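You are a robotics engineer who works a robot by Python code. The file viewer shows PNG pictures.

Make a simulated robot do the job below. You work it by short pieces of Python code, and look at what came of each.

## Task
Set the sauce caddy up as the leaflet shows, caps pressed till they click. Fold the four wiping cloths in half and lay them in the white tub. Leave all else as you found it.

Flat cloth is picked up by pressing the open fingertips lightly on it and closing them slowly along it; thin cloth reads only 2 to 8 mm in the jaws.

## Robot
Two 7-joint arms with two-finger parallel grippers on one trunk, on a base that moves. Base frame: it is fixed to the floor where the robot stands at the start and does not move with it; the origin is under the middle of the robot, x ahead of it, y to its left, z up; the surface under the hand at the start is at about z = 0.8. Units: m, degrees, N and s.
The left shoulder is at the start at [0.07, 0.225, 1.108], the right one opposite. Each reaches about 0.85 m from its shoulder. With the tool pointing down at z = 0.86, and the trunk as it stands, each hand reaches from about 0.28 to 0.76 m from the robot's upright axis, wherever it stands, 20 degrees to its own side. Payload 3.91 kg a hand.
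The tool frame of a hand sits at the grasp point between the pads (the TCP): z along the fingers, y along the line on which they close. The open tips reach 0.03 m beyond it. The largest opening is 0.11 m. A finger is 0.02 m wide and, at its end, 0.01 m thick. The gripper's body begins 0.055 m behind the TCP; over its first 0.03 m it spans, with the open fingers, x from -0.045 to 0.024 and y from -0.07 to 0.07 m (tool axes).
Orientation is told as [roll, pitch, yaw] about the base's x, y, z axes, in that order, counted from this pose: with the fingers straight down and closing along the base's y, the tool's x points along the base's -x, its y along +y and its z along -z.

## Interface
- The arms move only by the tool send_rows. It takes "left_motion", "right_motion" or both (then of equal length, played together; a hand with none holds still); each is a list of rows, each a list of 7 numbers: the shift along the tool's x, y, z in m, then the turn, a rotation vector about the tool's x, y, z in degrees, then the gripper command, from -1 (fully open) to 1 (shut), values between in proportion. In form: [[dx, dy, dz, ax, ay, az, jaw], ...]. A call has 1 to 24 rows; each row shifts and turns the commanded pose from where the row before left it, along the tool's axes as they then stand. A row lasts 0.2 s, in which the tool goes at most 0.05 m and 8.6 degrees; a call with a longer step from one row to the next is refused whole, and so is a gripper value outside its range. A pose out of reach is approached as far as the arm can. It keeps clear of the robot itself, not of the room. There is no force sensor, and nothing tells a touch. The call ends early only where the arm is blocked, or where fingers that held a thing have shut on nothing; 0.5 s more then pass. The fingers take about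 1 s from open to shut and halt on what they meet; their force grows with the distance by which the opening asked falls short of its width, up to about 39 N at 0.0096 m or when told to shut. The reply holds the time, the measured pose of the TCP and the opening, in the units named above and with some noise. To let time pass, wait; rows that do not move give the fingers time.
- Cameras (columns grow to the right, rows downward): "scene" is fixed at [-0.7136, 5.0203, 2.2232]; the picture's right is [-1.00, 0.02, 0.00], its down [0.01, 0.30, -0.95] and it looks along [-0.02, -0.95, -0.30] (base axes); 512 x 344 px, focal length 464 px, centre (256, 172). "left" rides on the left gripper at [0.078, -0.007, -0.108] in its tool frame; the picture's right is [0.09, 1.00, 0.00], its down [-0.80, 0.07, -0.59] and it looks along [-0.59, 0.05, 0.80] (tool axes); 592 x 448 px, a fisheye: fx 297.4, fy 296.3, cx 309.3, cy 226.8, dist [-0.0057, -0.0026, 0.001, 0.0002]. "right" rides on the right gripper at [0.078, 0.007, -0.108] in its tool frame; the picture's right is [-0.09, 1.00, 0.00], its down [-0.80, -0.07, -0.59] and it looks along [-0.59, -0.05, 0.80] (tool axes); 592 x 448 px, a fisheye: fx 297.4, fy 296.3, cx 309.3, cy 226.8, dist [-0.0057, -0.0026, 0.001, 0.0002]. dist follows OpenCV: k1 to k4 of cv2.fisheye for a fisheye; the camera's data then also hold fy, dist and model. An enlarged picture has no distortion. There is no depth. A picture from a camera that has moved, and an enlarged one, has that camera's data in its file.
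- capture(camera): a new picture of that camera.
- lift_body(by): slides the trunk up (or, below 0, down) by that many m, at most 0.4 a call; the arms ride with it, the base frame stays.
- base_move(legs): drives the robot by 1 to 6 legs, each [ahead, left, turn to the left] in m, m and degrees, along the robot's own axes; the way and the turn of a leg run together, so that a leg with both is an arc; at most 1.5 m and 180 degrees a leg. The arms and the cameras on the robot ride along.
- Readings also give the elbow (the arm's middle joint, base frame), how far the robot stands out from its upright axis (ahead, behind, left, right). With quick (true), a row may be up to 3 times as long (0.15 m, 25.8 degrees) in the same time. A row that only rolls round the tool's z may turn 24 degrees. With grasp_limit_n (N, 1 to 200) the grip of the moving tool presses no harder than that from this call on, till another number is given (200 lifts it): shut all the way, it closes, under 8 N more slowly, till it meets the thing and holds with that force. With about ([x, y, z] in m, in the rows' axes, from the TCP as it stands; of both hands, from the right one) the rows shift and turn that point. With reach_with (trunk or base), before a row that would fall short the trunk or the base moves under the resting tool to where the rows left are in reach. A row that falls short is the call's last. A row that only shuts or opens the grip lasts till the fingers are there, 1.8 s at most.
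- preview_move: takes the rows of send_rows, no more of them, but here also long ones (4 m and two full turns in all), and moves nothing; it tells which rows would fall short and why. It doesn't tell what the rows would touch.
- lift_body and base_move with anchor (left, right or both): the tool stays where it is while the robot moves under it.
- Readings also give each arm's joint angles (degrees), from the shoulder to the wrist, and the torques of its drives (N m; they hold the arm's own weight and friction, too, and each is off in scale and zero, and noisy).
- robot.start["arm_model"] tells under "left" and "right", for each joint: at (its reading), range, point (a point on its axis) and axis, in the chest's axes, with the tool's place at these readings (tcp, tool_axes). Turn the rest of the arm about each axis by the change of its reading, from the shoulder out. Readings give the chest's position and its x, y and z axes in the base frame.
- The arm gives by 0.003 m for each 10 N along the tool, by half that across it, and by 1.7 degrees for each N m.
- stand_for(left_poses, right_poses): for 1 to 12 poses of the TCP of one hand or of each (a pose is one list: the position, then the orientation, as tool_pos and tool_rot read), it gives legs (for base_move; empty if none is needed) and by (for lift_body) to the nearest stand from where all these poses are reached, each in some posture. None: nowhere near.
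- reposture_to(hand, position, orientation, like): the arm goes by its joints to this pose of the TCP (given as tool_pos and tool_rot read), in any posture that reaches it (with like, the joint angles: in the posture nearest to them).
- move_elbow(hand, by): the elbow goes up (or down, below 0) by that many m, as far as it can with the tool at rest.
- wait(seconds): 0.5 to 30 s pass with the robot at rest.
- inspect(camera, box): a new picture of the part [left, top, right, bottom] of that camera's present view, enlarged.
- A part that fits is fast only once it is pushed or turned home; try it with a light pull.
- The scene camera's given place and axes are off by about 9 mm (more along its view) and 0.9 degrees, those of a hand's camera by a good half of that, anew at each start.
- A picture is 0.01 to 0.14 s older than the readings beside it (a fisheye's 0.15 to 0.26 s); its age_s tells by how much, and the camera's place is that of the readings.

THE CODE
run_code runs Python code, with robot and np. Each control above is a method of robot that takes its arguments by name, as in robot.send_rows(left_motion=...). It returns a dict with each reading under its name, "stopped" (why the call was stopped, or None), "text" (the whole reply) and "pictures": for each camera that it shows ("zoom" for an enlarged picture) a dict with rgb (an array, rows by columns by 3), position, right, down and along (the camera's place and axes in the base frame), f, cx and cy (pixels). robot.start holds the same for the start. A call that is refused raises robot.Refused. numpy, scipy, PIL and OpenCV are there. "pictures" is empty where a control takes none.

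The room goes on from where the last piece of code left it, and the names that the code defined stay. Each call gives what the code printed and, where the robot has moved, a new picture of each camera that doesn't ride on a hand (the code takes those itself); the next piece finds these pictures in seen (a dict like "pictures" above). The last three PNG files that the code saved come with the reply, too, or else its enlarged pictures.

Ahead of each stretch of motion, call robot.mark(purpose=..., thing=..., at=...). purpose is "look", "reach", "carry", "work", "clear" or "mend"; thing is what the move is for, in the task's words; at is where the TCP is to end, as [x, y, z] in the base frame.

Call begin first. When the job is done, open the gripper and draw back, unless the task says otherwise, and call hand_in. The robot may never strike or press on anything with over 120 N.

Request:
begin()

```text
The code runs in /workdir/runs/start0.
clock: 0.0
left_tool_pos: [0.4164, 0.4514, 0.9897]
left_tool_rot: [-0.1, 0.1, 0.0]
left_grip_width: 0.1099
left_joint angles: [-8.0, 132.3, 1.6, 103.4, -69.8, 38.3, 114.3]
left_joint torques: [10.34, 11.57, 8.62, -4.23, -0.13, -0.11, 0.07]
left_elbow: [0.118, 0.447, 1.306]
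right_tool_pos: [0.4387, 0.069, 0.9992]
right_tool_rot: [-0.1, 0.0, -0.1]
right_grip_width: 0.1099
right_joint angles: [151.6, -9.5, -133.7, 94.7, -25.9, 55.9, -156.5]
right_joint torques: [12.85, 7.37, 2.12, -6.46, -0.13, 0.11, -0.01]
right_elbow: [0.222, -0.161, 1.36]
trunk travel left (down, up): [-0.603, 0.337]
robot x, y, heading: [0.0017, 0.0039, -0.1]
stands out: [0.49, 0.26, 0.52, 0.29]
chest position: [0.0037, 0.0025, 1.1079]
chest axes: [[1.0, 0.0, -0.0033], [0.0, 1.0, -0.0023], [0.0033, 0.0023, 1.0]]
at 0 s; pictures: scene
```

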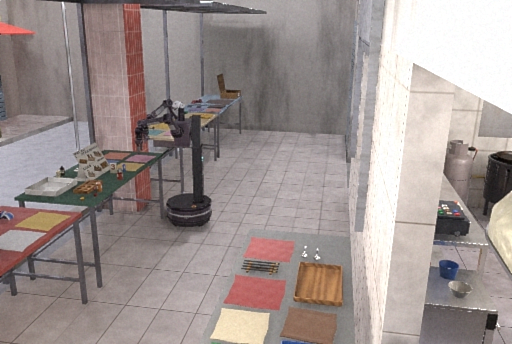

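```python
from PIL import Image
import json
def sv(p,n):
    Image.fromarray(p['rgb']).save(n)
print(robot.start.keys())
print(robot.start['arm_model'])
r=robot.inspect(camera='scene',box=[10,120,180,230]); sv(r['pictures']['zoom'],'z.png')
l=robot.capture(camera='left'); sv(l['pictures']['left'],'l.png')
r=robot.capture(camera='right'); sv(r['pictures']['right'],'r.png')
print(r['text'])
print({k:v for k,v in r['pictures']['right'].items() if k!='rgb'})
```

```text
dict_keys(['stopped', 'text', 'clock', 'left_tool_pos', 'left_tool_rot', 'left_grip_width', 'left_joint angles', 'left_joint torques', 'left_elbow', 'right_tool_pos', 'right_tool_rot', 'right_grip_width', 'right_joint angles', 'right_joint torques', 'right_elbow', 'trunk travel left (down, up)', 'robot x, y, heading', 'stands out', 'chest position', 'chest axes', 'pictures', 'arm_model'])
{'left': {'at': [-8.03, 132.27, 1.64, 103.39, -69.76, 38.29, 114.3], 'range': [[-66.0, 170.0], [-23.0, 147.0], [-147.0, 147.0], [2.0, 144.0], [-84.0, 84.0], [-115.0, 115.0], [-172.0, 172.0]], 'point': [[0.0663, 0.1525, 0.0008], [0.0663, 0.2225, 0.0009], [0.0745, 0.289, 0.061], [0.1137, 0.4437, 0.199], [0.3894, 0.4039, 0.1354], [0.4088, 0.4464, 0.0767], [0.4091, 0.4466, 0.0217]], 'axis': [[0.0, -1.0, -0.0023], [0.9907, 0.0003, -0.1364], [-0.0918, -0.7385, -0.668], [-0.0725, 0.674, -0.7352], [-0.3192, -0.714, -0.6231], [-0.9117, 0.4109, -0.0038], [-0.0053, -0.0025, 1.0]], 'slides': [False, False, False, False, False, False, False], 'tcp': [0.4098, 0.4469, -0.1133], 'tool_axes': [[-1.0, -0.0007, -0.0053], [-0.0007, 1.0, 0.0025], [0.0053, 0.0025, -1.0]]}, 'right': {'at': [151.57, -9.49, -133.71, 94.67, -25.91, 55.86, -156.53], 'range': [[-66.0, 170.0], [-23.0, 147.0], [-147.0, 147.0], [2.0, 144.0], [-84.0, 84.0], [-115.0, 115.0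], [-172.0, 172.0]], 'point': [[0.0663, -0.1575, 0.0001], [0.0663, -0.2275, -0.0001], [0.1083, -0.2128, 0.0781], [0.2173, -0.1643, 0.2521], [0.3736, 0.0391, 0.1263], [0.4308, 0.0639, 0.0847], [0.4312, 0.0641, 0.0297]], 'axis': [[0.0, -1.0, -0.0023], [0.881, 0.0011, -0.4731], [0.4666, 0.1629, 0.8693], [-0.6908, 0.681, 0.2431], [0.51, 0.2205, 0.8314], [-0.3973, 0.9177, 0.0004], [0.0061, 0.003, -1.0]], 'slides': [False, False, False, False, False, False, False], 'tcp': [0.432, 0.0645, -0.1053], 'tool_axes': [[-1.0, 0.0011, -0.0061], [0.0011, 1.0, 0.003], [0.0061, 0.003, -1.0]]}}
taken
{'position': array([0.3615, 0.0759, 1.1076]), 'right': array([ 0.0896,  0.9959, -0.0011]), 'down': array([ 0.8012, -0.0715,  0.5941]), 'along': array([ 0.5916, -0.0541, -0.8044]), 'f': 297.4, 'cx': 309.3, 'cy': 226.8, 'fy': 296.3, 'dist': array([-0.0057, -0.0026,  0.001 ,  0.0002]), 'model': 'fisheye', 'age_s': 0.199}
at 0 s; pictures: z.png, l.png, r.png
```

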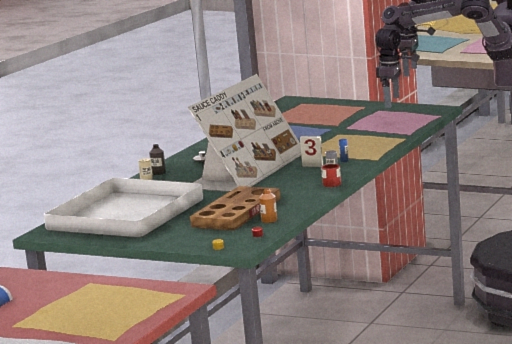

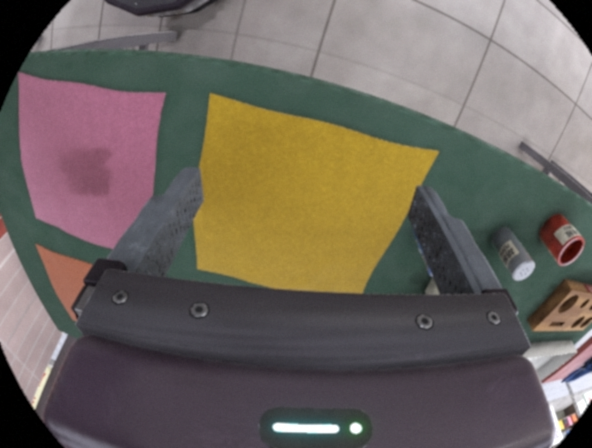

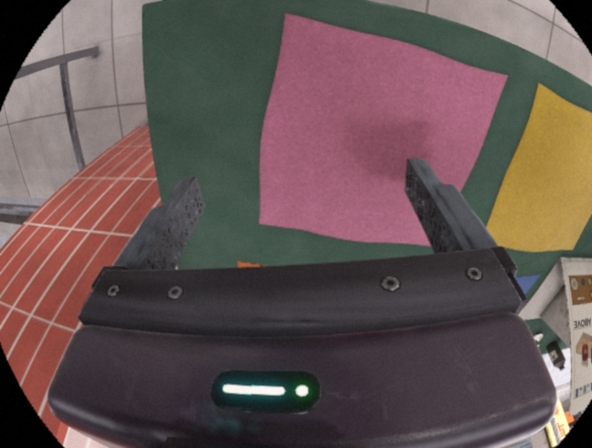

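```python
r=robot.inspect(camera='scene',box=[65,140,125,185]); sv(r['pictures']['zoom'],'z1.png')
print({k:v for k,v in r['pictures']['zoom'].items() if k!='rgb'}, r['pictures']['zoom']['rgb'].shape)
r=robot.inspect(camera='scene',box=[55,160,135,214]); sv(r['pictures']['zoom'],'z2.png')
r=robot.inspect(camera='scene',box=[90,140,170,194]); sv(r['pictures']['zoom'],'z3.png')
print({k:v for k,v in robot.start['pictures']['scene'].items() if k!='rgb'})
```

```text
{'position': array([-0.7136,  5.0203,  2.2232]), 'right': array([-0.9999,  0.017 ,  0.    ]), 'down': array([ 0.0052,  0.3037, -0.9527]), 'along': array([-0.0162, -0.9526, -0.3038]), 'f': 3551.2, 'cx': 1486.8, 'cy': 244.6, 'age_s': 0.048} (344, 512, 3)
{'position': array([-0.7136,  5.0203,  2.2232]), 'right': array([-0.9999,  0.017 ,  0.    ]), 'down': array([ 0.0052,  0.3037, -0.9527]), 'along': array([-0.0162, -0.9526, -0.3038]), 'f': 464.5, 'cx': 256.0, 'cy': 172.0, 'age_s': 0.048}
at 0 s; pictures: z1.png, z2.png, z3.png
```

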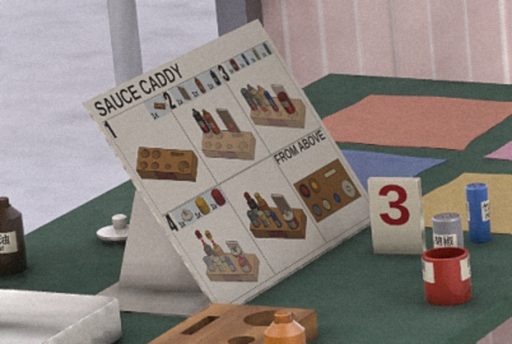

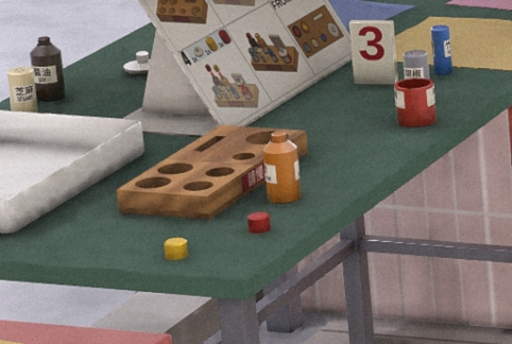

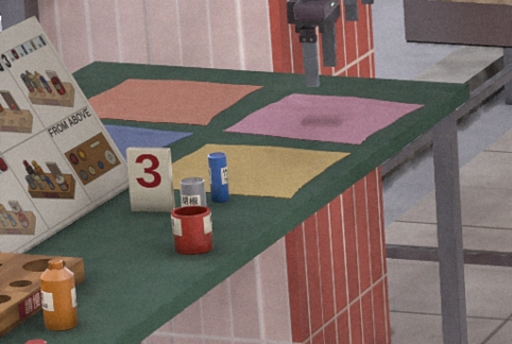

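```python
import cv2
from scipy.spatial.transform import Rotation as Rot
def ray(p,u,v):
    if p.get('model')=='fisheye':
        K=np.array([[p['f'],0,p['cx']],[0,p['fy'],p['cy']],[0,0,1]])
        x=(u-p['cx'])/p['f']; y=(v-p['cy'])/p['fy']
        td=np.hypot(x,y); th=td; k=p['dist']
        for _ in range(20):
            th=td/(1+k[0]*th**2+k[1]*th**4+k[2]*th**6+k[3]*th**8)
        d=np.array([x/td*np.sin(th),y/td*np.sin(th),np.cos(th)]) if td>1e-9 else np.array([0,0,1.])
    else:
        d=np.array([(u-p['cx'])/p['f'],(v-p['cy'])/p.get('fy',p['f']),1.])
    w=d[0]*np.array(p['right'])+d[1]*np.array(p['down'])+d[2]*np.array(p['along'])
    return w/np.linalg.norm(w)
def bp(p,u,v,z=0.8):
    w=ray(p,u,v); o=np.array(p['position']); return o+w*(z-o[2])/w[2]
def proj(p,X):
    X=np.atleast_2d(np.array(X,float))-np.array(p['position'])
    c=np.stack([X@np.array(p['right']),X@np.array(p['down']),X@np.array(p['along'])],1)
    if p.get('model')=='fisheye':
        r=np.hypot(c[:,0],c[:,1]); th=np.arctan2(r,c[:,2]); k=p['dist']
        td=th*(1+k[0]*th**2+k[1]*th**4+k[2]*th**6+k[3]*th**8)
        s=td/np.maximum(r,1e-9)
        o=np.stack([p['cx']+p['f']*c[:,0]*s,p['cy']+p['fy']*c[:,1]*s],1)
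    else:
        o=np.stack([p['cx']+p['f']*c[:,0]/c[:,2],p['cy']+p.get('fy',p['f'])*c[:,1]/c[:,2]],1)
    return o
def tri(obs):
    A=np.zeros((3,3));b=np.zeros(3)
    for p,u,v in obs:
        w=ray(p,u,v);M=np.eye(3)-np.outer(w,w);A+=M;b+=M@np.array(p['position'])
    X=np.linalg.solve(A,b)
    return X,[float(np.linalg.norm(np.cross(X-np.array(p['position']),ray(p,u,v)))) for p,u,v in obs]
np.set_printoptions(precision=4,suppress=True,linewidth=150)
Z0=robot.inspect(camera='scene',box=[10,120,180,230])['pictures']['zoom']
L0=robot.capture(camera='left')['pictures']['left']
R0=robot.capture(camera='right')['pictures']['right']
for n,uv in dict(tabFL=(240,267),tabBL=(14,241),tabFR=(462,107),tabBR=(285,97),ycap=(218,247),rcap=(257,235),orange=(268,221),redjar=(331,184),blue=(344,161),card=(311,166),brown=(157,172),ses=(146,180),lid=(200,158),caddyA=(191,224),caddyB=(226,228),caddyC=(279,197),tubA=(47,230),tubB=(137,237),tubC=(202,199),leafA=(236,187),leafB=(300,158),pinkA=(439,116),pinkB=(406,136),yelA=(402,139),yelB=(375,162)).items():
    print(n,bp(Z0,*uv))
print('left')
for n,uv in dict(y1=(210,94),y2=(438,152),y3=(197,268),p1=(165,92),p2=(19,73),p3=(35,217),edge1=(100,54),edge2=(300,76),edge3=(500,150),grey=(503,238),red=(555,226)).items(): print(n,bp(L0,*uv))
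print('right')
for n,uv in dict(p2=(285,14),p1=(508,76),p3=(260,223),y1=(538,84),y3=(487,246),tab=(143,4),tab2=(160,205)).items(): print(n,bp(R0,*uv))
print(tri([(L0,165,92),(R0,508,76)]),tri([(L0,19,73),(R0,285,14)]),tri([(L0,210,94),(R0,538,84)]),tri([(L0,35,217),(R0,260,223)]))
```

```text
tabFL [0.5863 1.4639 0.8   ]
tabBL [1.2945 1.2541 0.8   ]
tabFR [ 0.2663 -0.1661  0.8   ]
tabBR [ 0.9873 -0.3263  0.8   ]
ycap [0.697  1.3116 0.8   ]
rcap [0.6171 1.2171 0.8   ]
orange [0.6213 1.0995 0.8   ]
redjar [0.5249 0.7564 0.8   ]
blue [0.5449 0.5129 0.8   ]
card [0.6408 0.5662 0.8   ]
brown [1.1284 0.6223 0.8   ]
ses [1.1322 0.7055 0.8   ]
lid [1.041  0.4708 0.8   ]
caddyA [0.8402 1.1215 0.8   ]
caddyB [0.7258 1.1573 0.8   ]
caddyC [0.6534 0.8814 0.8   ]
tubA [1.2413 1.1653 0.8   ]
tubB [0.9566 1.2276 0.8   ]
tubC [0.8863 0.8964 0.8   ]
leafA [0.8189 0.7814 0.8   ]
leafB [0.7024 0.4766 0.8   ]
pinkA [ 0.3304 -0.0404  0.8   ]
pinkB [0.3986 0.2207 0.8   ]
yelA [0.4049 0.2578 0.8   ]
yelB [0.4381 0.5258 0.8   ]
left
y1 [0.3983 0.3487 0.8   ]
y2 [0.4392 0.5998 0.8   ]
y3 [0.6476 0.3056 0.8   ]
p1 [0.3942 0.297  0.8   ]
p2 [0.3347 0.0518 0.8   ]
p3 [ 0.5786 -0.014   0.8   ]
edge1 [0.3407 0.2129 0.8   ]
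edge2 [0.3768 0.4392 0.8   ]
edge3 [0.4206 0.6846 0.8   ]
grey [0.5521 0.7571 0.8   ]
red [0.5196 0.8649 0.8   ]
right
p2 [0.3329 0.0548 0.8   ]
p1 [0.3934 0.301  0.8   ]
p3 [ 0.576  -0.0074  0.8   ]
y1 [0.3968 0.3514 0.8   ]
y3 [0.6494 0.3271 0.8   ]
tab [ 0.284  -0.0913  0.8   ]
tab2 [ 0.5339 -0.1398  0.8   ]
(array([0.3934, 0.2987, 0.8033]), [0.0002515280389219678, 0.00025152803892211623]) (array([0.3339, 0.0551, 0.8026]), [0.0007492970095992188, 0.0007492970095992095]) (array([0.3972, 0.3494, 0.8023]), [0.0006409046718728222, 0.0006409046718727845]) (array([ 0.5738, -0.0062,  0.8046]), [0.0008491034396255283, 0.0008491034396253301])
at 0 s; pictures: 008_zoom.png
```

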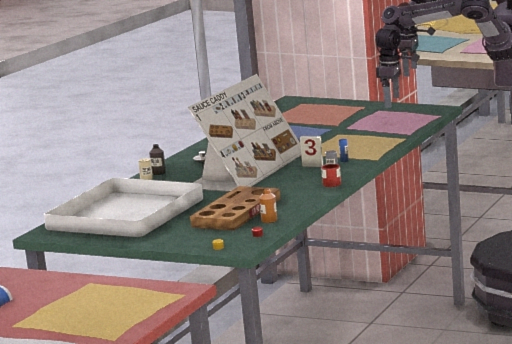

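```python
def mosaic(cam,box,scale=6):
    # tile enlargements into one big pinhole image
    l,t,r,b=box
    W,H=int((r-l)*scale),int((b-t)*scale)
    out=np.zeros((H,W,3),np.uint8)
    base=robot.capture(camera=cam)['pictures'][cam]
    P=dict(base); P['f']=base['f']*scale; P['cx']=(base['cx']-l)*scale; P['cy']=(base['cy']-t)*scale
    tw,th=85,57
    for y in range(t,b,th-3):
        for x in range(l,r,tw-3):
            x0=min(x,512-tw);y0=min(y,344-th)
            z=robot.inspect(camera=cam,box=[x0,y0,x0+tw,y0+th])['pictures']['zoom']
            s=P['f']/z['f']
            M=np.array([[s,0,P['cx']-s*z['cx']],[0,s,P['cy']-s*z['cy']]])
            w=cv2.warpAffine(z['rgb'],M,(W,H),flags=cv2.INTER_CUBIC)
            m=cv2.warpAffine(np.ones(z['rgb'].shape[:2],np.uint8),M,(W,H),flags=cv2.INTER_NEAREST)
            m=cv2.erode(m,np.ones((3,3),np.uint8))>0
            out[m]=w[m]
    P['rgb']=out
    return P
S0=mosaic('scene',[0,90,230,250],6)
sv(S0,'m.png')
r=robot.inspect(camera='left',box=[470,190,592,370]); sv(r['pictures']['zoom'],'z2.png')
r=robot.inspect(camera='right',box=[500,230,592,420]); sv(r['pictures']['zoom'],'z3.png')
```

```text
at 0 s; pictures: m.png, z2.png, z3.png
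```

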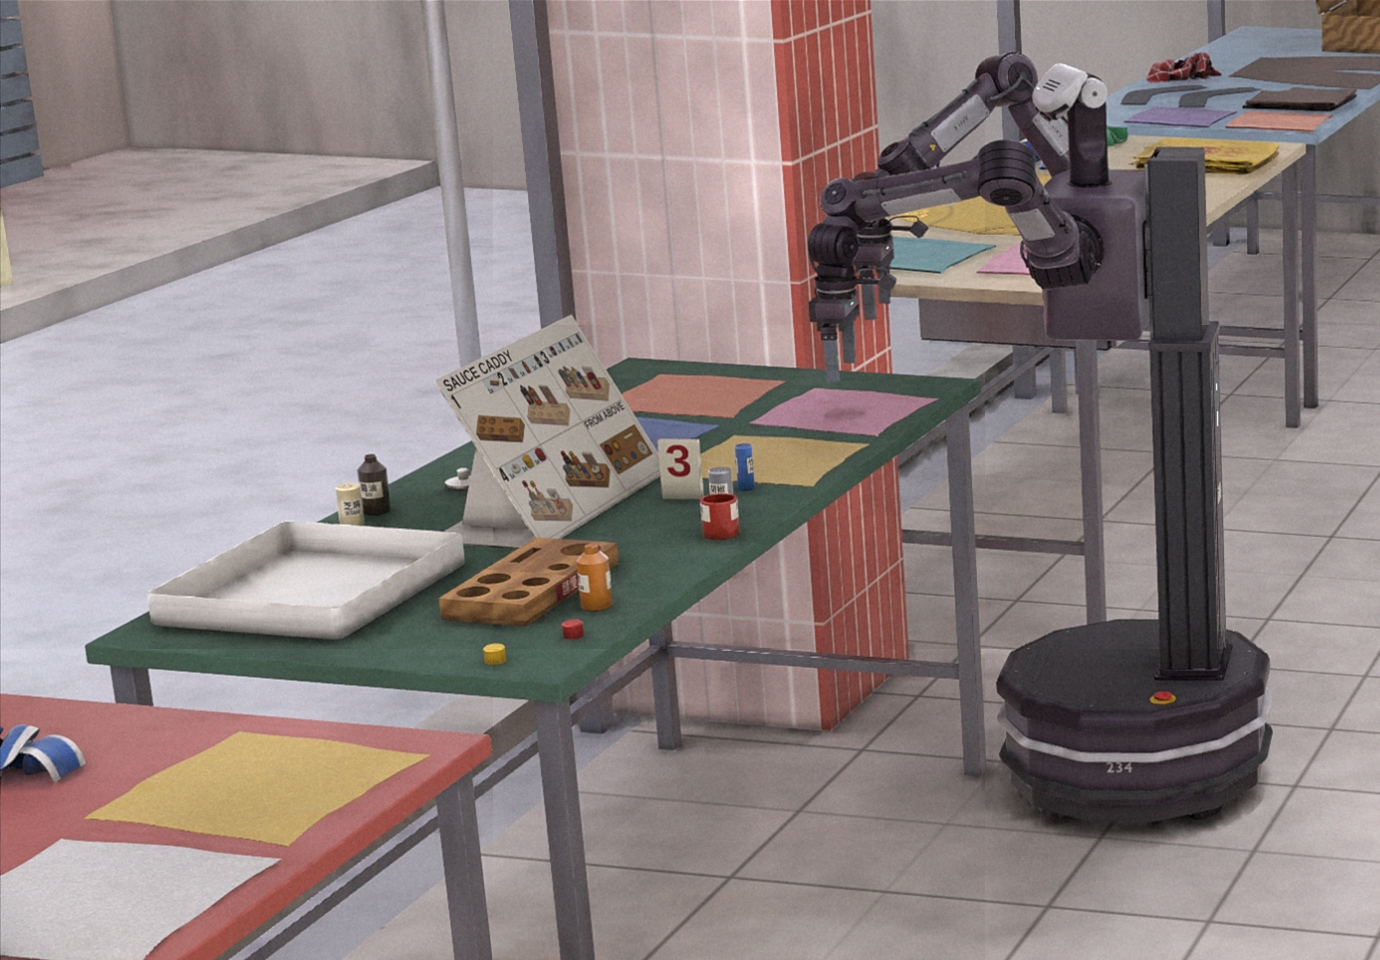

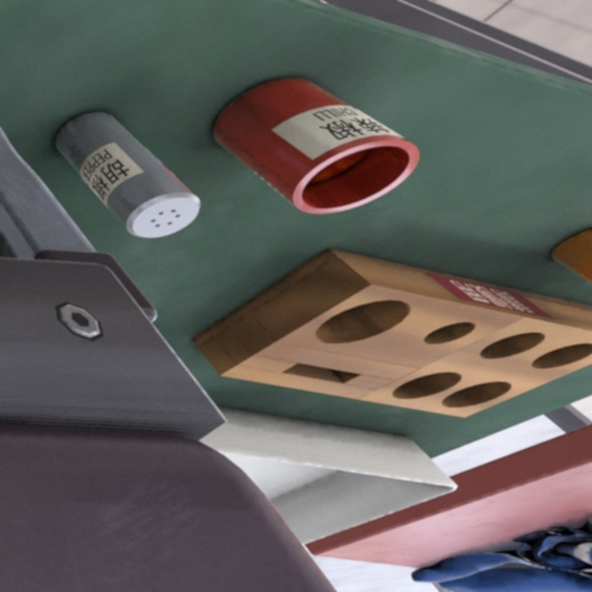

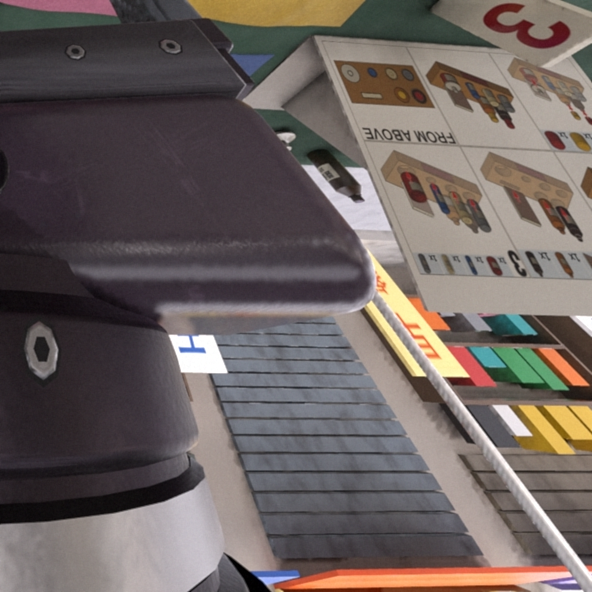

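```python
def rot180(p,n): Image.fromarray(p['rgb'][::-1,::-1]).save(n)
r=robot.inspect(camera='right',box=[545,250,592,345]); rot180(r['pictures']['zoom'],'z1.png'); ZR1=r['pictures']['zoom']
print({k:v for k,v in ZR1.items() if k!='rgb'})
r=robot.inspect(camera='right',box=[555,255,592,300]); rot180(r['pictures']['zoom'],'z2.png')
r=robot.inspect(camera='right',box=[530,305,580,385]); rot180(r['pictures']['zoom'],'z3.png'); ZR3=r['pictures']['zoom']
```

```text
{'position': array([0.3615, 0.0759, 1.1076]), 'right': array([ 0.0896,  0.9959, -0.0011]), 'down': array([ 0.8012, -0.0715,  0.5941]), 'along': array([ 0.5916, -0.0541, -0.8044]), 'f': 1065.2, 'cx': -1084.0, 'cy': -108.2, 'age_s': 0.199}
at 0 s; pictures: z1.png, z2.png, z3.png
```

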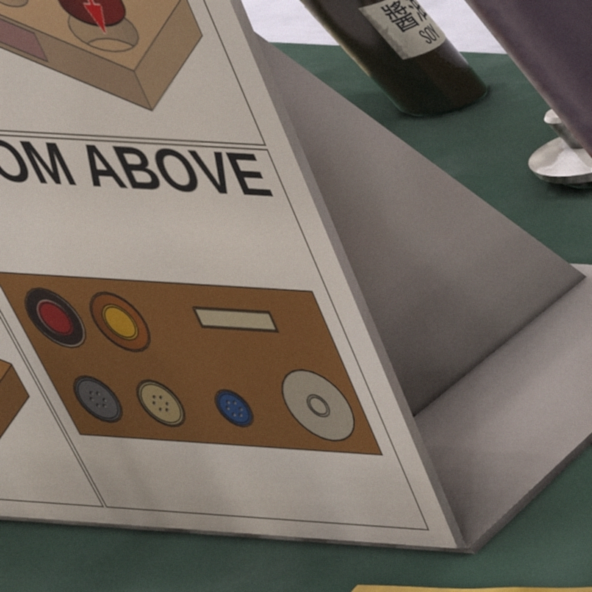

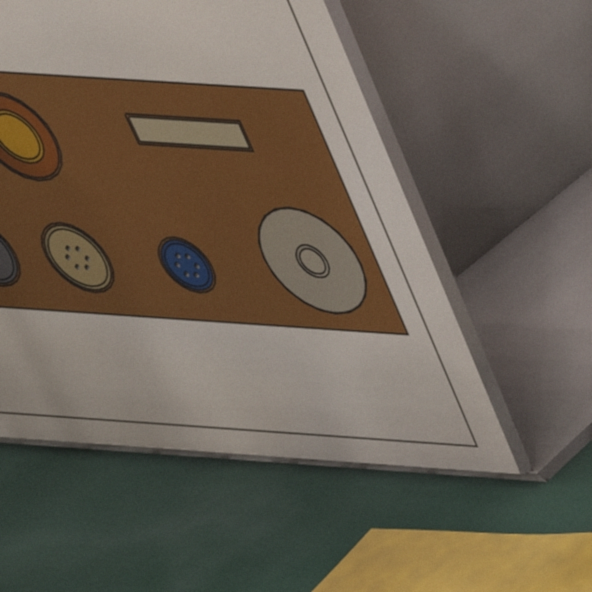

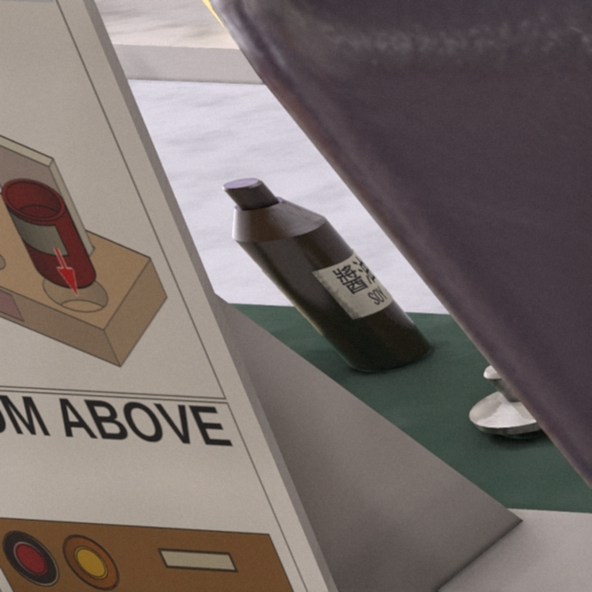

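```python
r=robot.inspect(camera='right',box=[560,320,592,400]); rot180(r['pictures']['zoom'],'z1.png'); ZR4=r['pictures']['zoom']
r=robot.inspect(camera='right',box=[570,250,592,330]); rot180(r['pictures']['zoom'],'z2.png'); ZR5=r['pictures']['zoom']
r=robot.inspect(camera='right',box=[575,345,592,395]); rot180(r['pictures']['zoom'],'z3.png'); ZR6=r['pictures']['zoom']
```

```text
at 0 s; pictures: z1.png, z2.png, z3.png
```

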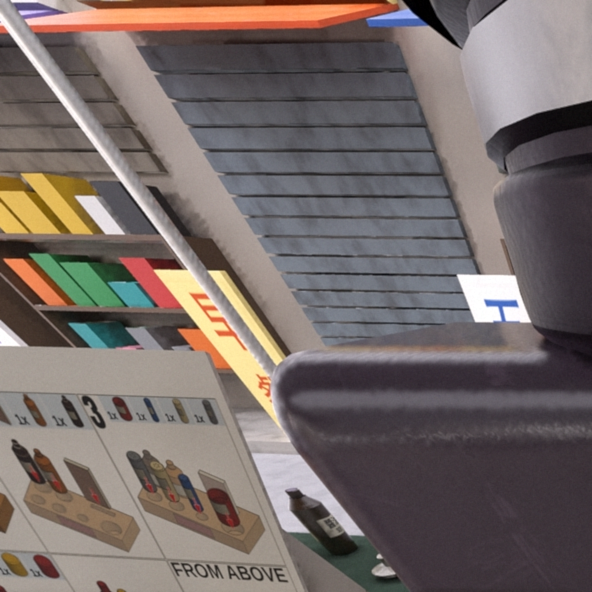

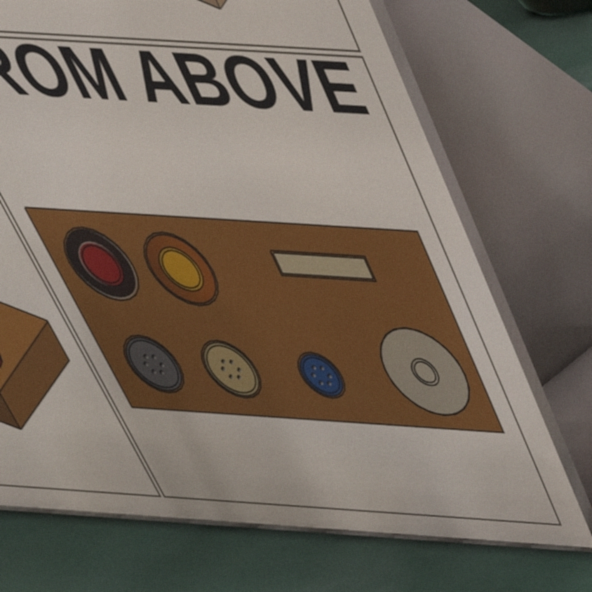

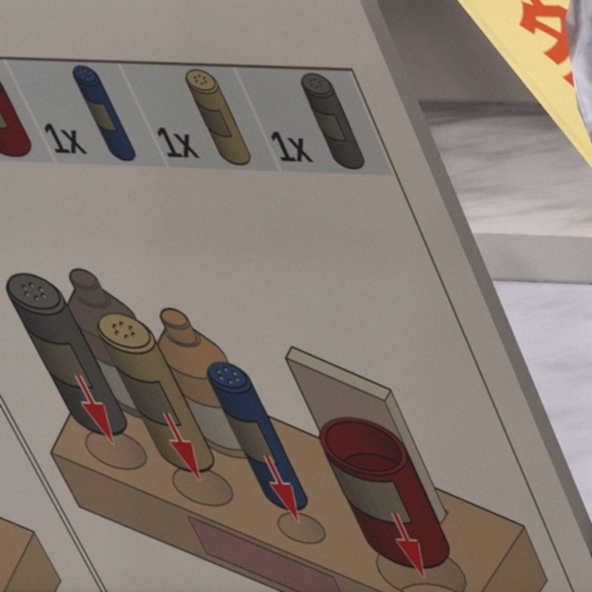

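```python
from scipy.optimize import least_squares
ZLa=robot.inspect(camera='left',box=[470,190,592,370])['pictures']['zoom']
ZRa=robot.inspect(camera='right',box=[500,230,592,420])['pictures']['zoom']
def adj(p,x):
    q=dict(p); R=Rot.from_rotvec(x[:3]).as_matrix()
    for k in('right','down','along'): q[k]=R@np.array(p[k])
    q['position']=np.array(p['position'])+x[3:6]; return q
known=[((937,399),(0.3339,0.0551,0.802)),((876,436),(0.3934,0.2987,0.802)),((868,444),(0.3972,0.3494,0.802)),((812,486),(0.4392,0.5998,0.802)),((979,379),(0.284,-0.091,0.8))]
pairs=[((372,456),(ZR3,591-243,591-184)),((720,497),(ZLa,356,176)),((720,470),(ZLa,163,216)),((571,315),(ZRa,424,311)),((618,543),(ZLa,370,285)),((531,538),(ZLa,221,376))]
def res(x):
    q=adj(S0,x); r=[]
    for uv,X in known: r+=list((proj(q,X)[0]-uv)/2)
    for uv,o in pairs:
        X,e=tri([(q,*uv),o]); r.append(e[0]/0.002)
    r+=list(x[:3]/0.015)+list(x[3:]/0.012)
    return np.array(r)
s=least_squares(res,np.zeros(6),loss='soft_l1'); print(s.x,s.fun)
SX=s.x; S=adj(S0,SX)
for uv,o in pairs: print(tri([(S,*uv),o]))
def topview(p,x0,x1,y0,y1,z=0.8,res=0.001,grid=0.1):
    xs=np.arange(x1,x0,-res); ys=np.arange(y1,y0,-res)
    X,Y=np.meshgrid(xs,ys,indexing='ij')
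    uv=proj(p,np.stack([X.ravel(),Y.ravel(),np.full(X.size,z)],1)).astype(np.float32)
    im=cv2.remap(p['rgb'],uv[:,0].reshape(X.shape),uv[:,1].reshape(X.shape),cv2.INTER_CUBIC)
    im=np.ascontiguousarray(im)
    if grid:
        for x in np.arange(np.ceil(x0/grid)*grid,x1,grid):
            i=int(round((x1-x)/res)); cv2.line(im,(0,i),(im.shape[1],i),(255,255,0),1); cv2.putText(im,'%.2f'%x,(2,i-2),0,0.4,(0,0,255),1)
        for y in np.arange(np.ceil(y0/grid)*grid,y1,grid):
            j=int(round((y1-y)/res)); cv2.line(im,(j,0),(j,im.shape[0]),(255,255,0),1); cv2.putText(im,'%.2f'%y,(j+2,12),0,0.4,(0,0,255),1)
    return im
Image.fromarray(topview(S,0.1,1.5,-0.4,2.0,res=0.0018)).save('t.png')
for n,uv in dict(tabFL=(574,684),tabBL=(87,646),tabFR=(979,379),tabBR=(629,358),ycap=(495,660),rcap=(573,635),orange=(595,604),redjar=(720,532),blue=(745,486),cardL=(663,499),cardR=(701,499),brown=(374,509),lid=(460,487),leafA=(531,538),tubA=(151,622),tubB=(336,638),tubC=(463,564),redFR=(490,737)).items():
    print(n,bp(S,*uv))
for n,uv in dict(legFR=(973,773),legBR=(668,748),pillar=(830,729),pillar2=(905,672),base=(1135,800)).items(): print(n,bp(S,*uv,z=0))
```

```text
[ 0.0024  0.0073  0.0066  0.0032  0.0038 -0.0019] [ 0.288  -0.3255  0.5013  0.0108  0.2967  0.167  -0.7653  0.9392 -0.0442 -0.3043  0.1074  0.2232  0.5191  0.1831  0.603   1.0269  0.1589  0.4849
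  0.4411  0.2633  0.319  -0.1547]
(array([1.0949, 0.7494, 0.9002]), [0.00021477156870347181, 0.00021477156870279142])
(array([0.5179, 0.8481, 0.8661]), [0.0004463510048280334, 0.000446351004828462])
(array([0.545 , 0.7444, 0.8784]), [0.0010381236032073848, 0.0010381236032072087])
(array([0.8449, 0.4889, 1.068 ]), [0.0003661352922704868, 0.00036613529227029213])
(array([0.637 , 0.9918, 0.8391]), [0.001206099976766011, 0.0012060999767657269])
(array([0.7723, 0.9752, 0.8384]), [0.002053846260552237, 0.002053846260551929])
tabFL [0.554  1.4735 0.8   ]
tabBL [1.2804 1.3353 0.8   ]
tabFR [ 0.2829 -0.0856  0.8   ]
tabBR [ 0.9865 -0.2269  0.8   ]
ycap [0.6918 1.3846 0.8   ]
rcap [0.6149 1.2858 0.8   ]
orange [0.6235 1.1573 0.8   ]
redjar [0.5291 0.825  0.8   ]
blue [0.5516 0.5854 0.8   ]
cardL [0.6672 0.6571 0.8   ]
cardR [0.6053 0.6563 0.8   ]
brown [1.1171 0.7151 0.8   ]
lid [1.0204 0.5968 0.8   ]
leafA [0.8165 0.8578 0.8   ]
tubA [1.2354 1.2385 0.8   ]
tubB [0.9455 1.3007 0.8   ]
tubC [0.8789 0.9821 0.8   ]
redFR [0.6039 1.6592 0.8   ]
legFR [ 0.333  -0.0593  0.    ]
legBR [ 0.968  -0.1805  0.    ]
pillar [ 0.6659 -0.2815  0.    ]
pillar2 [ 0.5777 -0.6002  0.    ]
base [-0.0027  0.0684  0.    ]
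at 0 s; pictures: t.png
```

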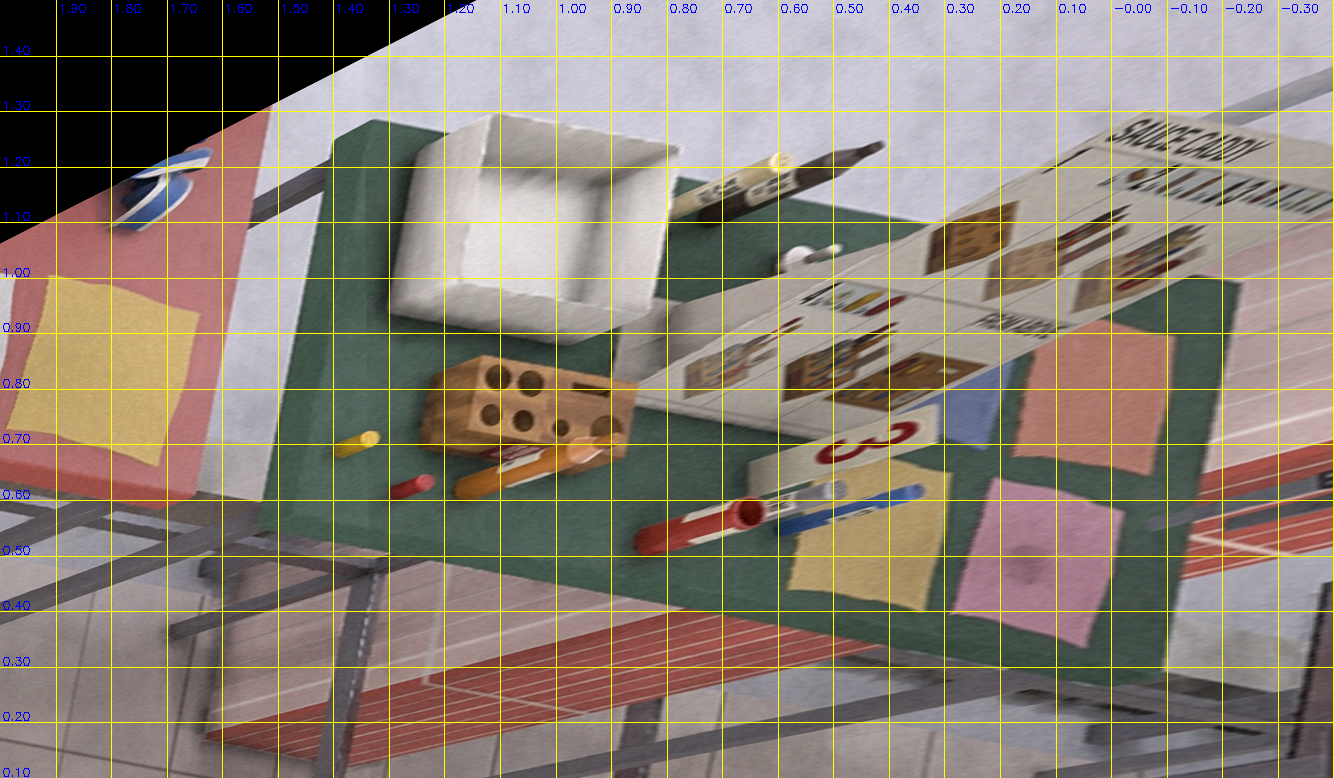

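```python
AM=robot.start['arm_model']
def fk(side,q,full=False):
    m=AM[side]; R=np.eye(3); t=np.zeros(3); pts=[];axs=[]
    for i in range(7):
        p=np.array(m['point'][i]); a=np.array(m['axis'][i]); a=a/np.linalg.norm(a)
        pts.append(R@p+t); axs.append(R@a)
        th=np.radians(q[i]-m['at'][i]); K=np.array([[0,-a[2],a[1]],[a[2],0,-a[0]],[-a[1],a[0],0]])
        Ri=np.eye(3)+np.sin(th)*K+(1-np.cos(th))*K@K
        t=R@(p-Ri@p)+t; R=R@Ri
    P=R@np.array(m['tcp'])+t; T=R@np.array(m['tool_axes']).T
    return (P,T,np.array(pts),np.array(axs)) if full else (P,T)
st=robot.start
C=np.array(st['chest position']); CA=np.array(st['chest axes']).T
im=S['rgb'].copy()
for side in('left','right'):
    P,T,pts,axs=fk(side,st[side+'_joint angles'],True)
    print(C+CA@P, st[side+'_tool_pos'])
    print(np.linalg.norm(np.diff(np.vstack([pts,P]),axis=0),axis=1))
    uv=proj(S,(CA@np.vstack([pts,P]).T).T+C)
    for a,b in zip(uv[:-1],uv[1:]): cv2.line(im,tuple(a.astype(int)),tuple(b.astype(int)),(0,255,0),1)
    for a in uv: cv2.circle(im,tuple(a.astype(int)),2,(255,0,0),-1)
for x in(-0.2,-0.1,0,0.1,0.2):
    a,b=proj(S,[[x,0.06,0.3],[x,0.06,1.4]]); cv2.line(im,tuple(a.astype(int)),tuple(b.astype(int)),(255,255,0),1)
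for z in np.arange(0.3,1.41,0.1):
    a,b=proj(S,[[-0.2,0.06,z],[0.2,0.06,z]]); cv2.line(im,tuple(a.astype(int)),tuple(b.astype(int)),(255,255,0),1); cv2.putText(im,'%.1f'%z,tuple(a.astype(int)),0,0.4,(0,0,255),1)
Image.fromarray(cv2.resize(im[30:850,780:1320],None,fx=1.6,fy=1.6,interpolation=cv2.INTER_CUBIC)).save('t.png')
Image.fromarray(cv2.resize(S['rgb'][30:400,780:1250],None,fx=2.5,fy=2.5,interpolation=cv2.INTER_CUBIC)).save('t2.png')
print(robot.preview_move(left_motion=[[0,0,-0.05,0,0,0,-1]]))
```

```text
[0.4128 0.4493 0.9923] [0.4164, 0.4514, 0.9897]
[0.07   0.09   0.211  0.2857 0.075  0.055  0.135 ]
[0.435  0.0667 1.001 ] [0.4387, 0.069, 0.9992]
[0.07   0.09   0.211  0.2857 0.0749 0.055  0.135 ]
{'stopped': None, 'text': 'every row is in reach', 'every row is in reach': '', 'pictures': {}}
at 0 s; pictures: scene, t.png, t2.png
```

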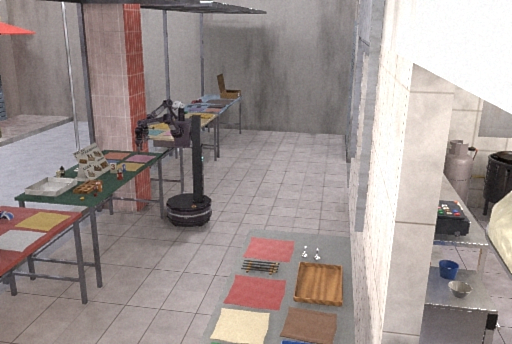

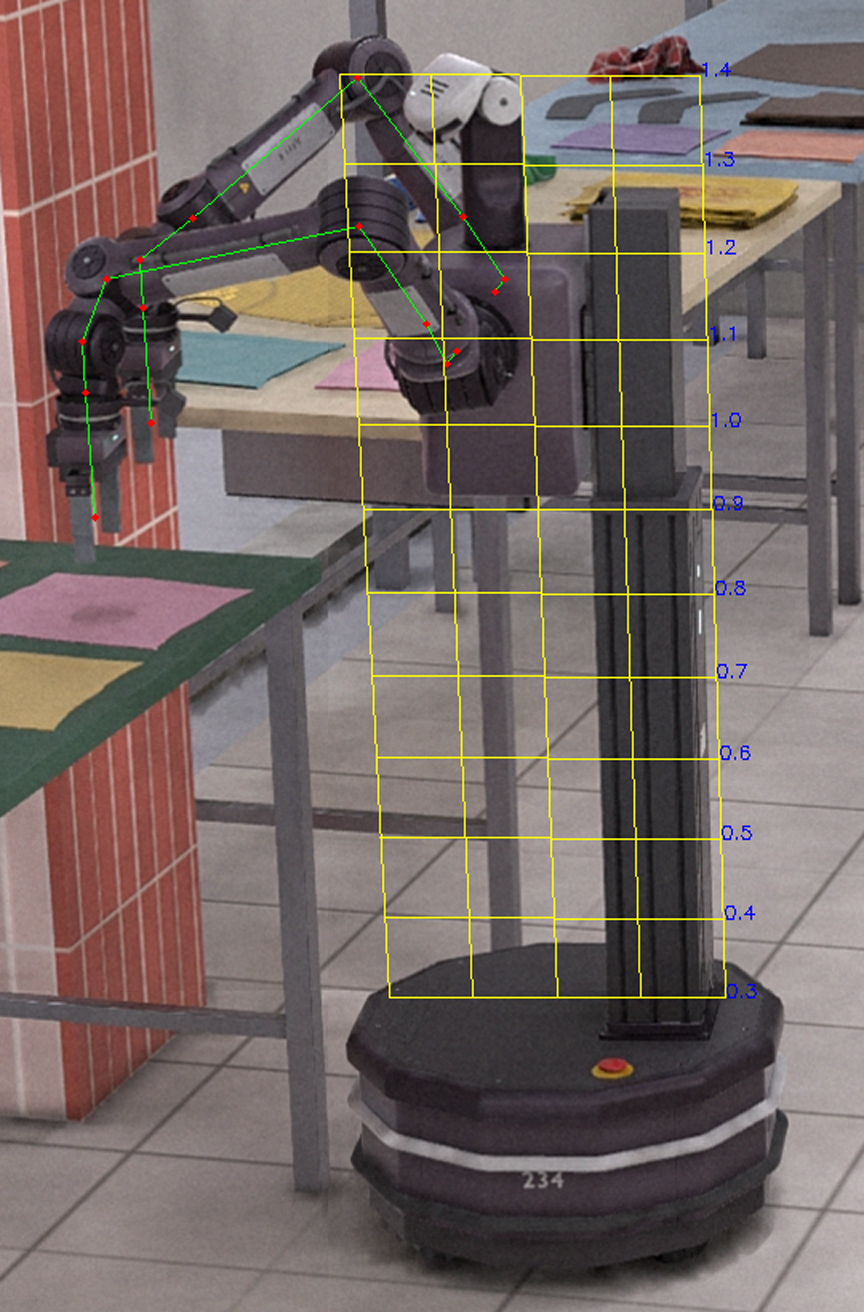

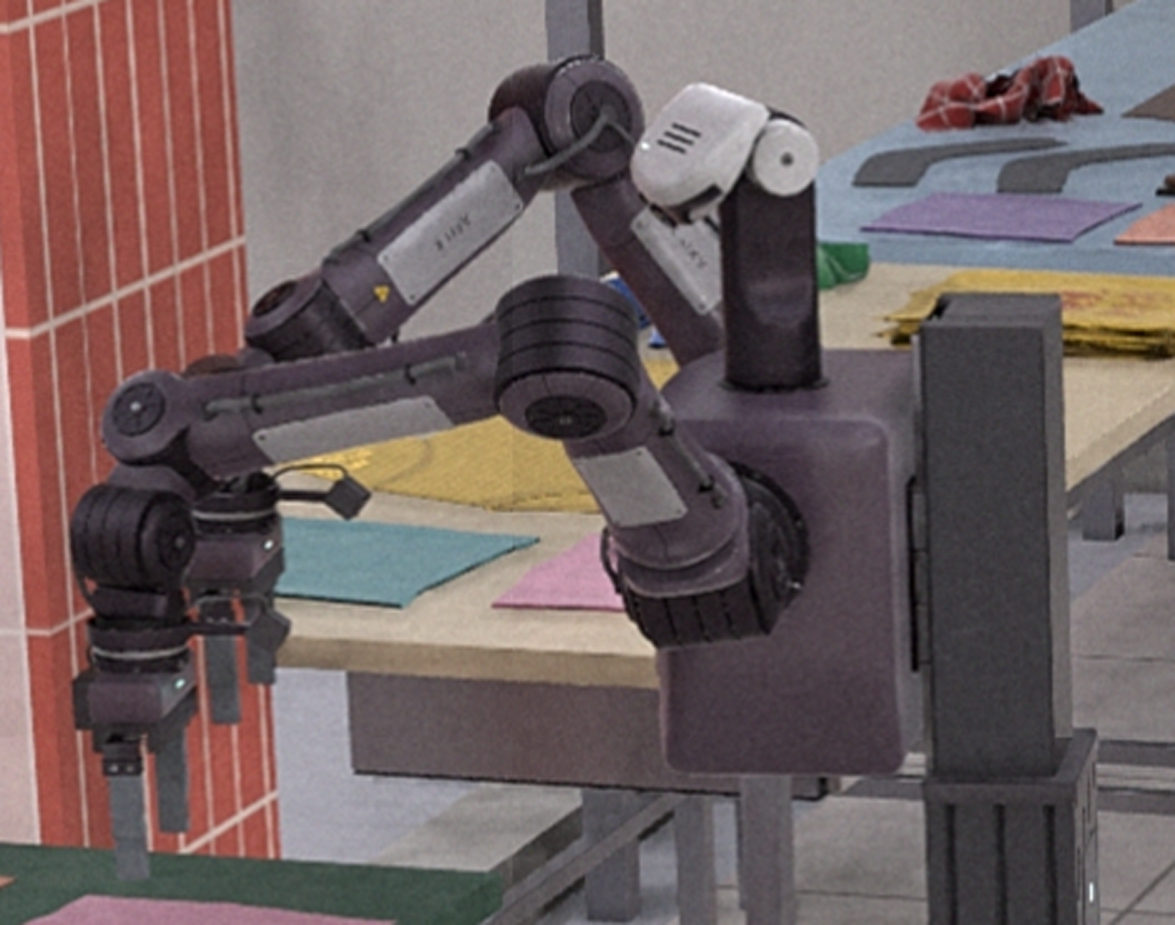

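```python
TH=np.radians(-10.0); O=np.array([0.283,-0.088,0])
RT=Rot.from_euler('z',TH).as_matrix()
def W(p): return O+RT@np.array(p,float)      # table -> base frame
def Tb(p): return RT.T@(np.array(p,float)-O) # base frame -> table
def f180(u,v): return 591-u,591-v
print('leaf BR',Tb(bp(ZR1,*f180(466,548))), 'base corner',Tb(bp(ZR1,*f180(474,553))),'prism back',Tb(bp(ZR1,*f180(584,277),z=0.806)),'prism front',Tb(bp(ZR1,*f180(415,415),z=0.806)))
print('prism back',Tb(bp(ZR3,*f180(521,520),z=0.806)))
print('top R',Tb([0.8449,0.4889,1.068]),'top L',Tb(bp(S,437,376,z=1.068)))
print('prism back L',Tb(bp(S,463,525,z=0.806)),'base L',Tb(bp(S,447,531)),Tb(bp(S,520,546)))
X,e=tri([(S,461,470),(ZR3,*f180(497,372))]); print('knob',X,Tb(X),e)
print('lid edge',Tb(bp(ZR3,*f180(470,418),z=0.808)))
print('soy base',Tb(bp(ZR3,*f180(390,352))),'soy top',Tb([1.0949,0.7494,0.9002]))
print('ses top',Tb(bp(S,349,486,z=0.878)))
for n,uv,z in [('ycap',(495,648),0.82),('rcap',(573,624),0.82),('orange',(591,548),0.90),('blue',(744,447),0.878),('cardL',(659,440),0.91),('cardR',(698,440),0.91),('cardLb',(663,499),0.8),('tubA',(149,595),0.85),('tubB',(336,609),0.85),('tubC',(463,534),0.85),('tubD',(279,521),0.85),('tubA',(151,622),0.8),('tubB',(336,638),0.8)]:
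    print(n,Tb(bp(S,*uv,z=z)))
print('jar',Tb([0.5179,0.8481,0.8661]),'pepper',Tb([0.545,0.7444,0.8784]))
for n,uv in dict(jar=(364,321),blue=(450,333),ses=(513,345),pep=(565,356),org=(427,385),soy=(477,393),slot=(322,372),c1=(370,285),c2=(221,376),c3=(465,416)).items(): print(n,Tb(bp(ZLa,*uv,z=0.839)))
for n,uv in dict(o1=(784,380),o2=(733,417),o3=(660,374),b1=(719,425),p4=(750,421),y3=(730,436)).items(): print(n,Tb(bp(S,*uv)))
for X in [(0.3339,0.0551,0.802),(0.3934,0.2987,0.802),(0.3972,0.3494,0.802),(0.4392,0.5998,0.802),(0.5738,-0.0062,0.8)]: print(Tb(X))
print('robot',Tb([0,0,0]))
Image.fromarray(cv2.resize(S['rgb'][420:690,300:780],None,fx=2.7,fy=2.7,interpolation=cv2.INTER_CUBIC)).save('t2.png')
```

```text
leaf BR [0.3088 0.6825 0.8   ] base corner [0.3065 0.6773 0.8   ] prism back [0.4842 0.7555 0.806 ] prism front [0.3777 0.7558 0.806 ]
prism back [0.4849 0.7559 0.806 ]
top R [0.4532 0.6657 1.068 ] top L [0.4677 1.0592 1.068 ]
prism back L [0.4889 1.0008 0.806 ] base L [0.508  1.0166 0.8   ] [0.3586 1.063  0.8   ]
knob [1.0056 0.6197 0.8347] [0.5887 0.8224 0.8347] [0.0023374308878913556, 0.002337430887891103]
lid edge [0.5805 0.8561 0.808 ]
soy base [0.6715 0.9894 0.8   ] soy top [0.6542 0.9657 0.9002]
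ses top [0.644  1.0526 0.878 ]
ycap [0.142  1.5259 0.82  ]
rcap [0.0822 1.4182 0.82  ]
orange [0.0974 1.3197 0.9   ]
blue [0.129  0.7401 0.878 ]
cardL [0.2324 0.8273 0.91  ]
cardR [0.1708 0.8156 0.91  ]
cardLb [0.249  0.8005 0.8   ]
tubA [0.6885 1.4924 0.85  ]
tubB [0.3959 1.4967 0.85  ]
tubC [0.3932 1.1605 0.85  ]
tubD [0.7023 1.1549 0.85  ]
tubA [0.7076 1.4717 0.8   ]
tubB [0.4113 1.4827 0.8   ]
jar [0.0688 0.9627 0.8661] pepper [0.1135 0.8652 0.8784]
jar [0.1985 1.1665 0.839 ]
blue [0.1932 1.2479 0.839 ]
ses [0.1926 1.315  0.839 ]
pep [0.1932 1.3745 0.839 ]
org [0.258  1.3126 0.839 ]
soy [0.2567 1.3696 0.839 ]
slot [0.2653 1.2043 0.839 ]
c1 [0.1627 1.1272 0.839 ]
c2 [0.2931 1.1267 0.839 ]
c3 [0.2909 1.4045 0.839 ]
o1 [0.3573 0.0785 0.8   ]
o2 [0.3438 0.3299 0.8   ]
o3 [0.6051 0.0829 0.8   ]
b1 [0.3463 0.3823 0.8   ]
p4 [0.303  0.3482 0.8   ]
y3 [0.2975 0.4428 0.8   ]
[0.0253 0.1498 0.802 ]
[0.0416 0.4    0.802 ]
[0.0365 0.4506 0.802 ]
[0.0344 0.7045 0.802 ]
[0.2722 0.1311 0.8   ]
robot [-0.294   0.0375  0.    ]
at 0 s; pictures: t2.png
```

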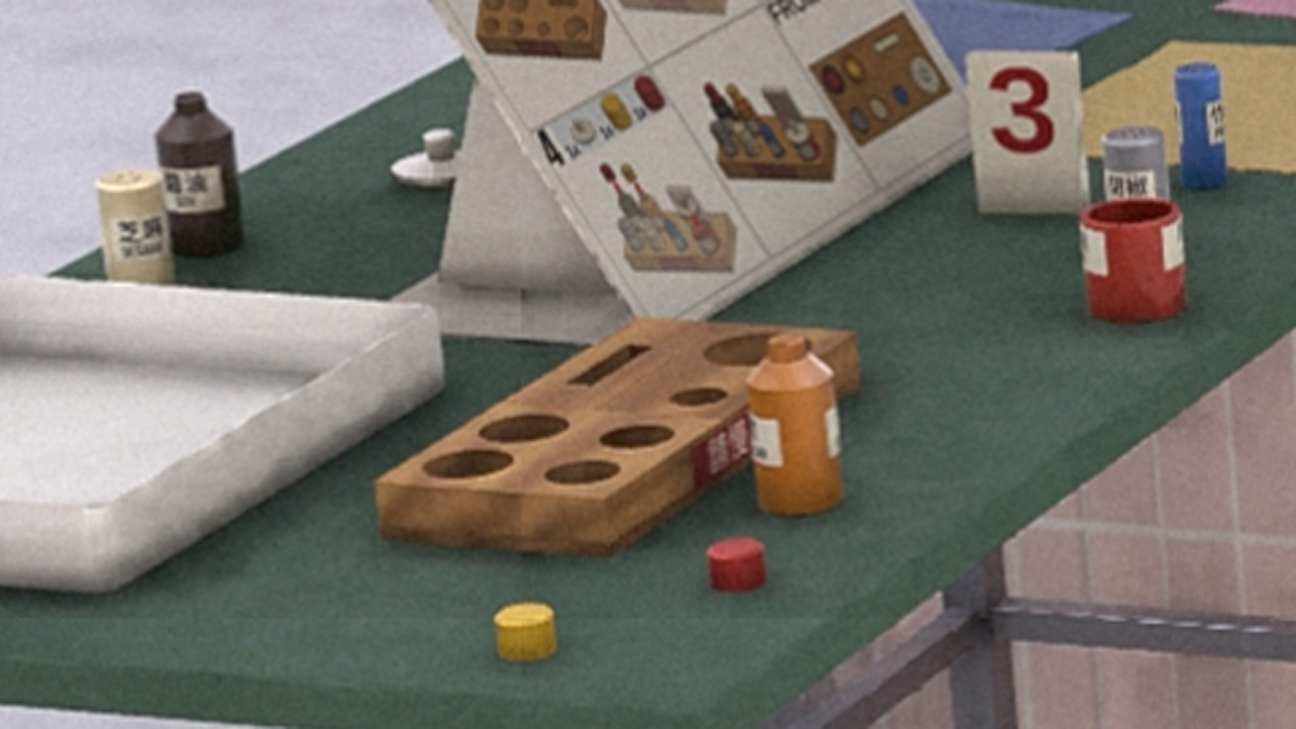

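```python
RNG=np.array(AM['left']['range'])
def Rt(yaw,pitch=0,roll=0):
    # tool axes (columns) in a frame where yaw is counted; pitch<0 leans the fingers forward, all about the hand's own heading
    return Rot.from_euler('z',yaw,degrees=True).as_matrix()@Rot.from_euler('y',pitch,degrees=True).as_matrix()@Rot.from_euler('x',roll,degrees=True).as_matrix()@np.diag([-1.,1,-1])
def ik(side,P,T,q0,it=60):
    q=np.array(q0,float)
    for _ in range(it):
        p,t,pts,axs=fk(side,q,True)
        e=np.r_[P-p,0.2*Rot.from_matrix(T@t.T).as_rotvec()]
        if np.linalg.norm(e)<2e-4: return q,0
        J=np.vstack([np.cross(axs,p-pts).T,0.2*axs.T])
        w=np.ones(7)
        for k in range(3):
            Jw=J*w
            dq=w*(Jw.T@np.linalg.solve(Jw@Jw.T+1e-4*np.eye(6),e))
            bad=((q<=RNG[:,0]+2.01)&(dq<0))|((q>=RNG[:,1]-2.01)&(dq>0))
            if not bad.any(): break
            w[bad]=0
        dq=np.degrees(dq); dq*=min(1,20/np.abs(dq).max())
        q=np.clip(q+dq,RNG[:,0]+2,RNG[:,1]-2)
    return q,np.linalg.norm(e)
def family(side,P,T,q0,step=6,n=40):
    q,e=ik(side,P,T,q0)
    if e>0: return []
    out=[q]
    for sg in(1,-1):
        qq=q.copy();prev=None
        for i in range(n):
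            p,t,pts,axs=fk(side,qq,True)
            J=np.vstack([np.cross(axs,p-pts).T,0.2*axs.T]); nv=np.linalg.svd(J)[2][-1]
            if prev is None: nv=nv*sg
            elif nv@prev<0: nv=-nv
            prev=nv; qn=qq+step*nv
            if (qn<RNG[:,0]+2).any() or (qn>RNG[:,1]-2).any(): break
            qq,e=ik(side,P,T,qn,8)
            if e>0: break
            out.append(qq)
    return out
# leaflet points (table frame)
LP=[]
for s_ in np.linspace(0,1,16):
    for v in np.linspace(0.665,1.065,21):
        LP.append([0.308+0.153*s_,v,0.8+0.27*s_])
for s_ in np.linspace(0,1,10):
    for v in np.linspace(0.75,1.0,12): LP.append([0.49-0.06*s_,v,0.8+0.19*s_])
LP=np.array(LP)
def segd(a,b,X):
    d=b-a; t=np.clip((X-a)@d/(d@d),0,1); return np.linalg.norm(X-a-t[:,None]*d,axis=1).min()
def chest(stand):
    u,v,h,z=stand; return np.array([u,v,z]),Rot.from_euler('z',h,degrees=True).as_matrix()
def boxd(P,T,lo,hi,X):
    Y=(X-P)@T; return np.linalg.norm(np.maximum(0,np.maximum(np.array(lo)-Y,Y-np.array(hi))),axis=1).min()
def clear(side,q,stand,X=None):
    X=LP if X is None else X
    c,R=chest(stand); P,T,pts,_=fk(side,q,True); pts=pts@R.T+c; P=R@P+c; T=R@T
    return min(segd(pts[1],pts[3],X)-0.055,segd(pts[3],pts[4],X)-0.045,np.linalg.norm(X-pts[3],axis=1).min()-0.07,segd(pts[4],pts[5],X)-0.05,segd(pts[5],P-0.1*T[:,2],X)-0.05,
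               boxd(P,T,[-0.045,-0.075,-0.11],[0.035,0.075,-0.055],X),boxd(P,T,[-0.01,-0.066,-0.06],[0.01,0.066,0.03],X),np.linalg.norm(X-(P+T@[0.085,0,-0.115]),axis=1).min()-0.03)
def marg(q): return np.minimum(q-RNG[:,0],RNG[:,1]-q)
QL0=np.array(st['left_joint angles']);QR0=np.array(st['right_joint angles'])
def fam(side,stand,p,T,q0=None):
    c,R=chest(stand); q0=q0 if q0 is not None else (QL0 if side=='left' else QR0)
    return family(side,R.T@(np.array(p)-c),R.T@T,q0)
np.set_printoptions(precision=3)
for side,q0 in(('left',QL0),('right',QR0)):
    P,T=fk(side,q0); F=family(side,P,T,q0)
    for q in F[::3]: print(side,q.round(0),fk(side,q,True)[2][3])
```

```text
left [ -8. 132.   2. 103. -70.  38. 114.] [0.114 0.444 0.199]
left [ -7. 140.  -6. 105. -58.  43. 119.] [0.115 0.415 0.227]
left [ -9. 127.   7. 102. -77.  34. 112.] [0.115 0.461 0.178]
right [ 152.  -10. -134.   95.  -26.   56. -156.] [ 0.217 -0.164  0.252]
right [ 156.  -13. -140.   96.  -12.   57. -148.] [ 0.198 -0.148  0.258]
right [ 150.   -8. -132.   94.  -30.   55. -159.] [ 0.224 -0.169  0.249]
right [ 145.   -6. -125.   93.  -44.   53. -167.] [ 0.245 -0.182  0.237]
at 0 s; pictures: none, as the robot has not moved
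```

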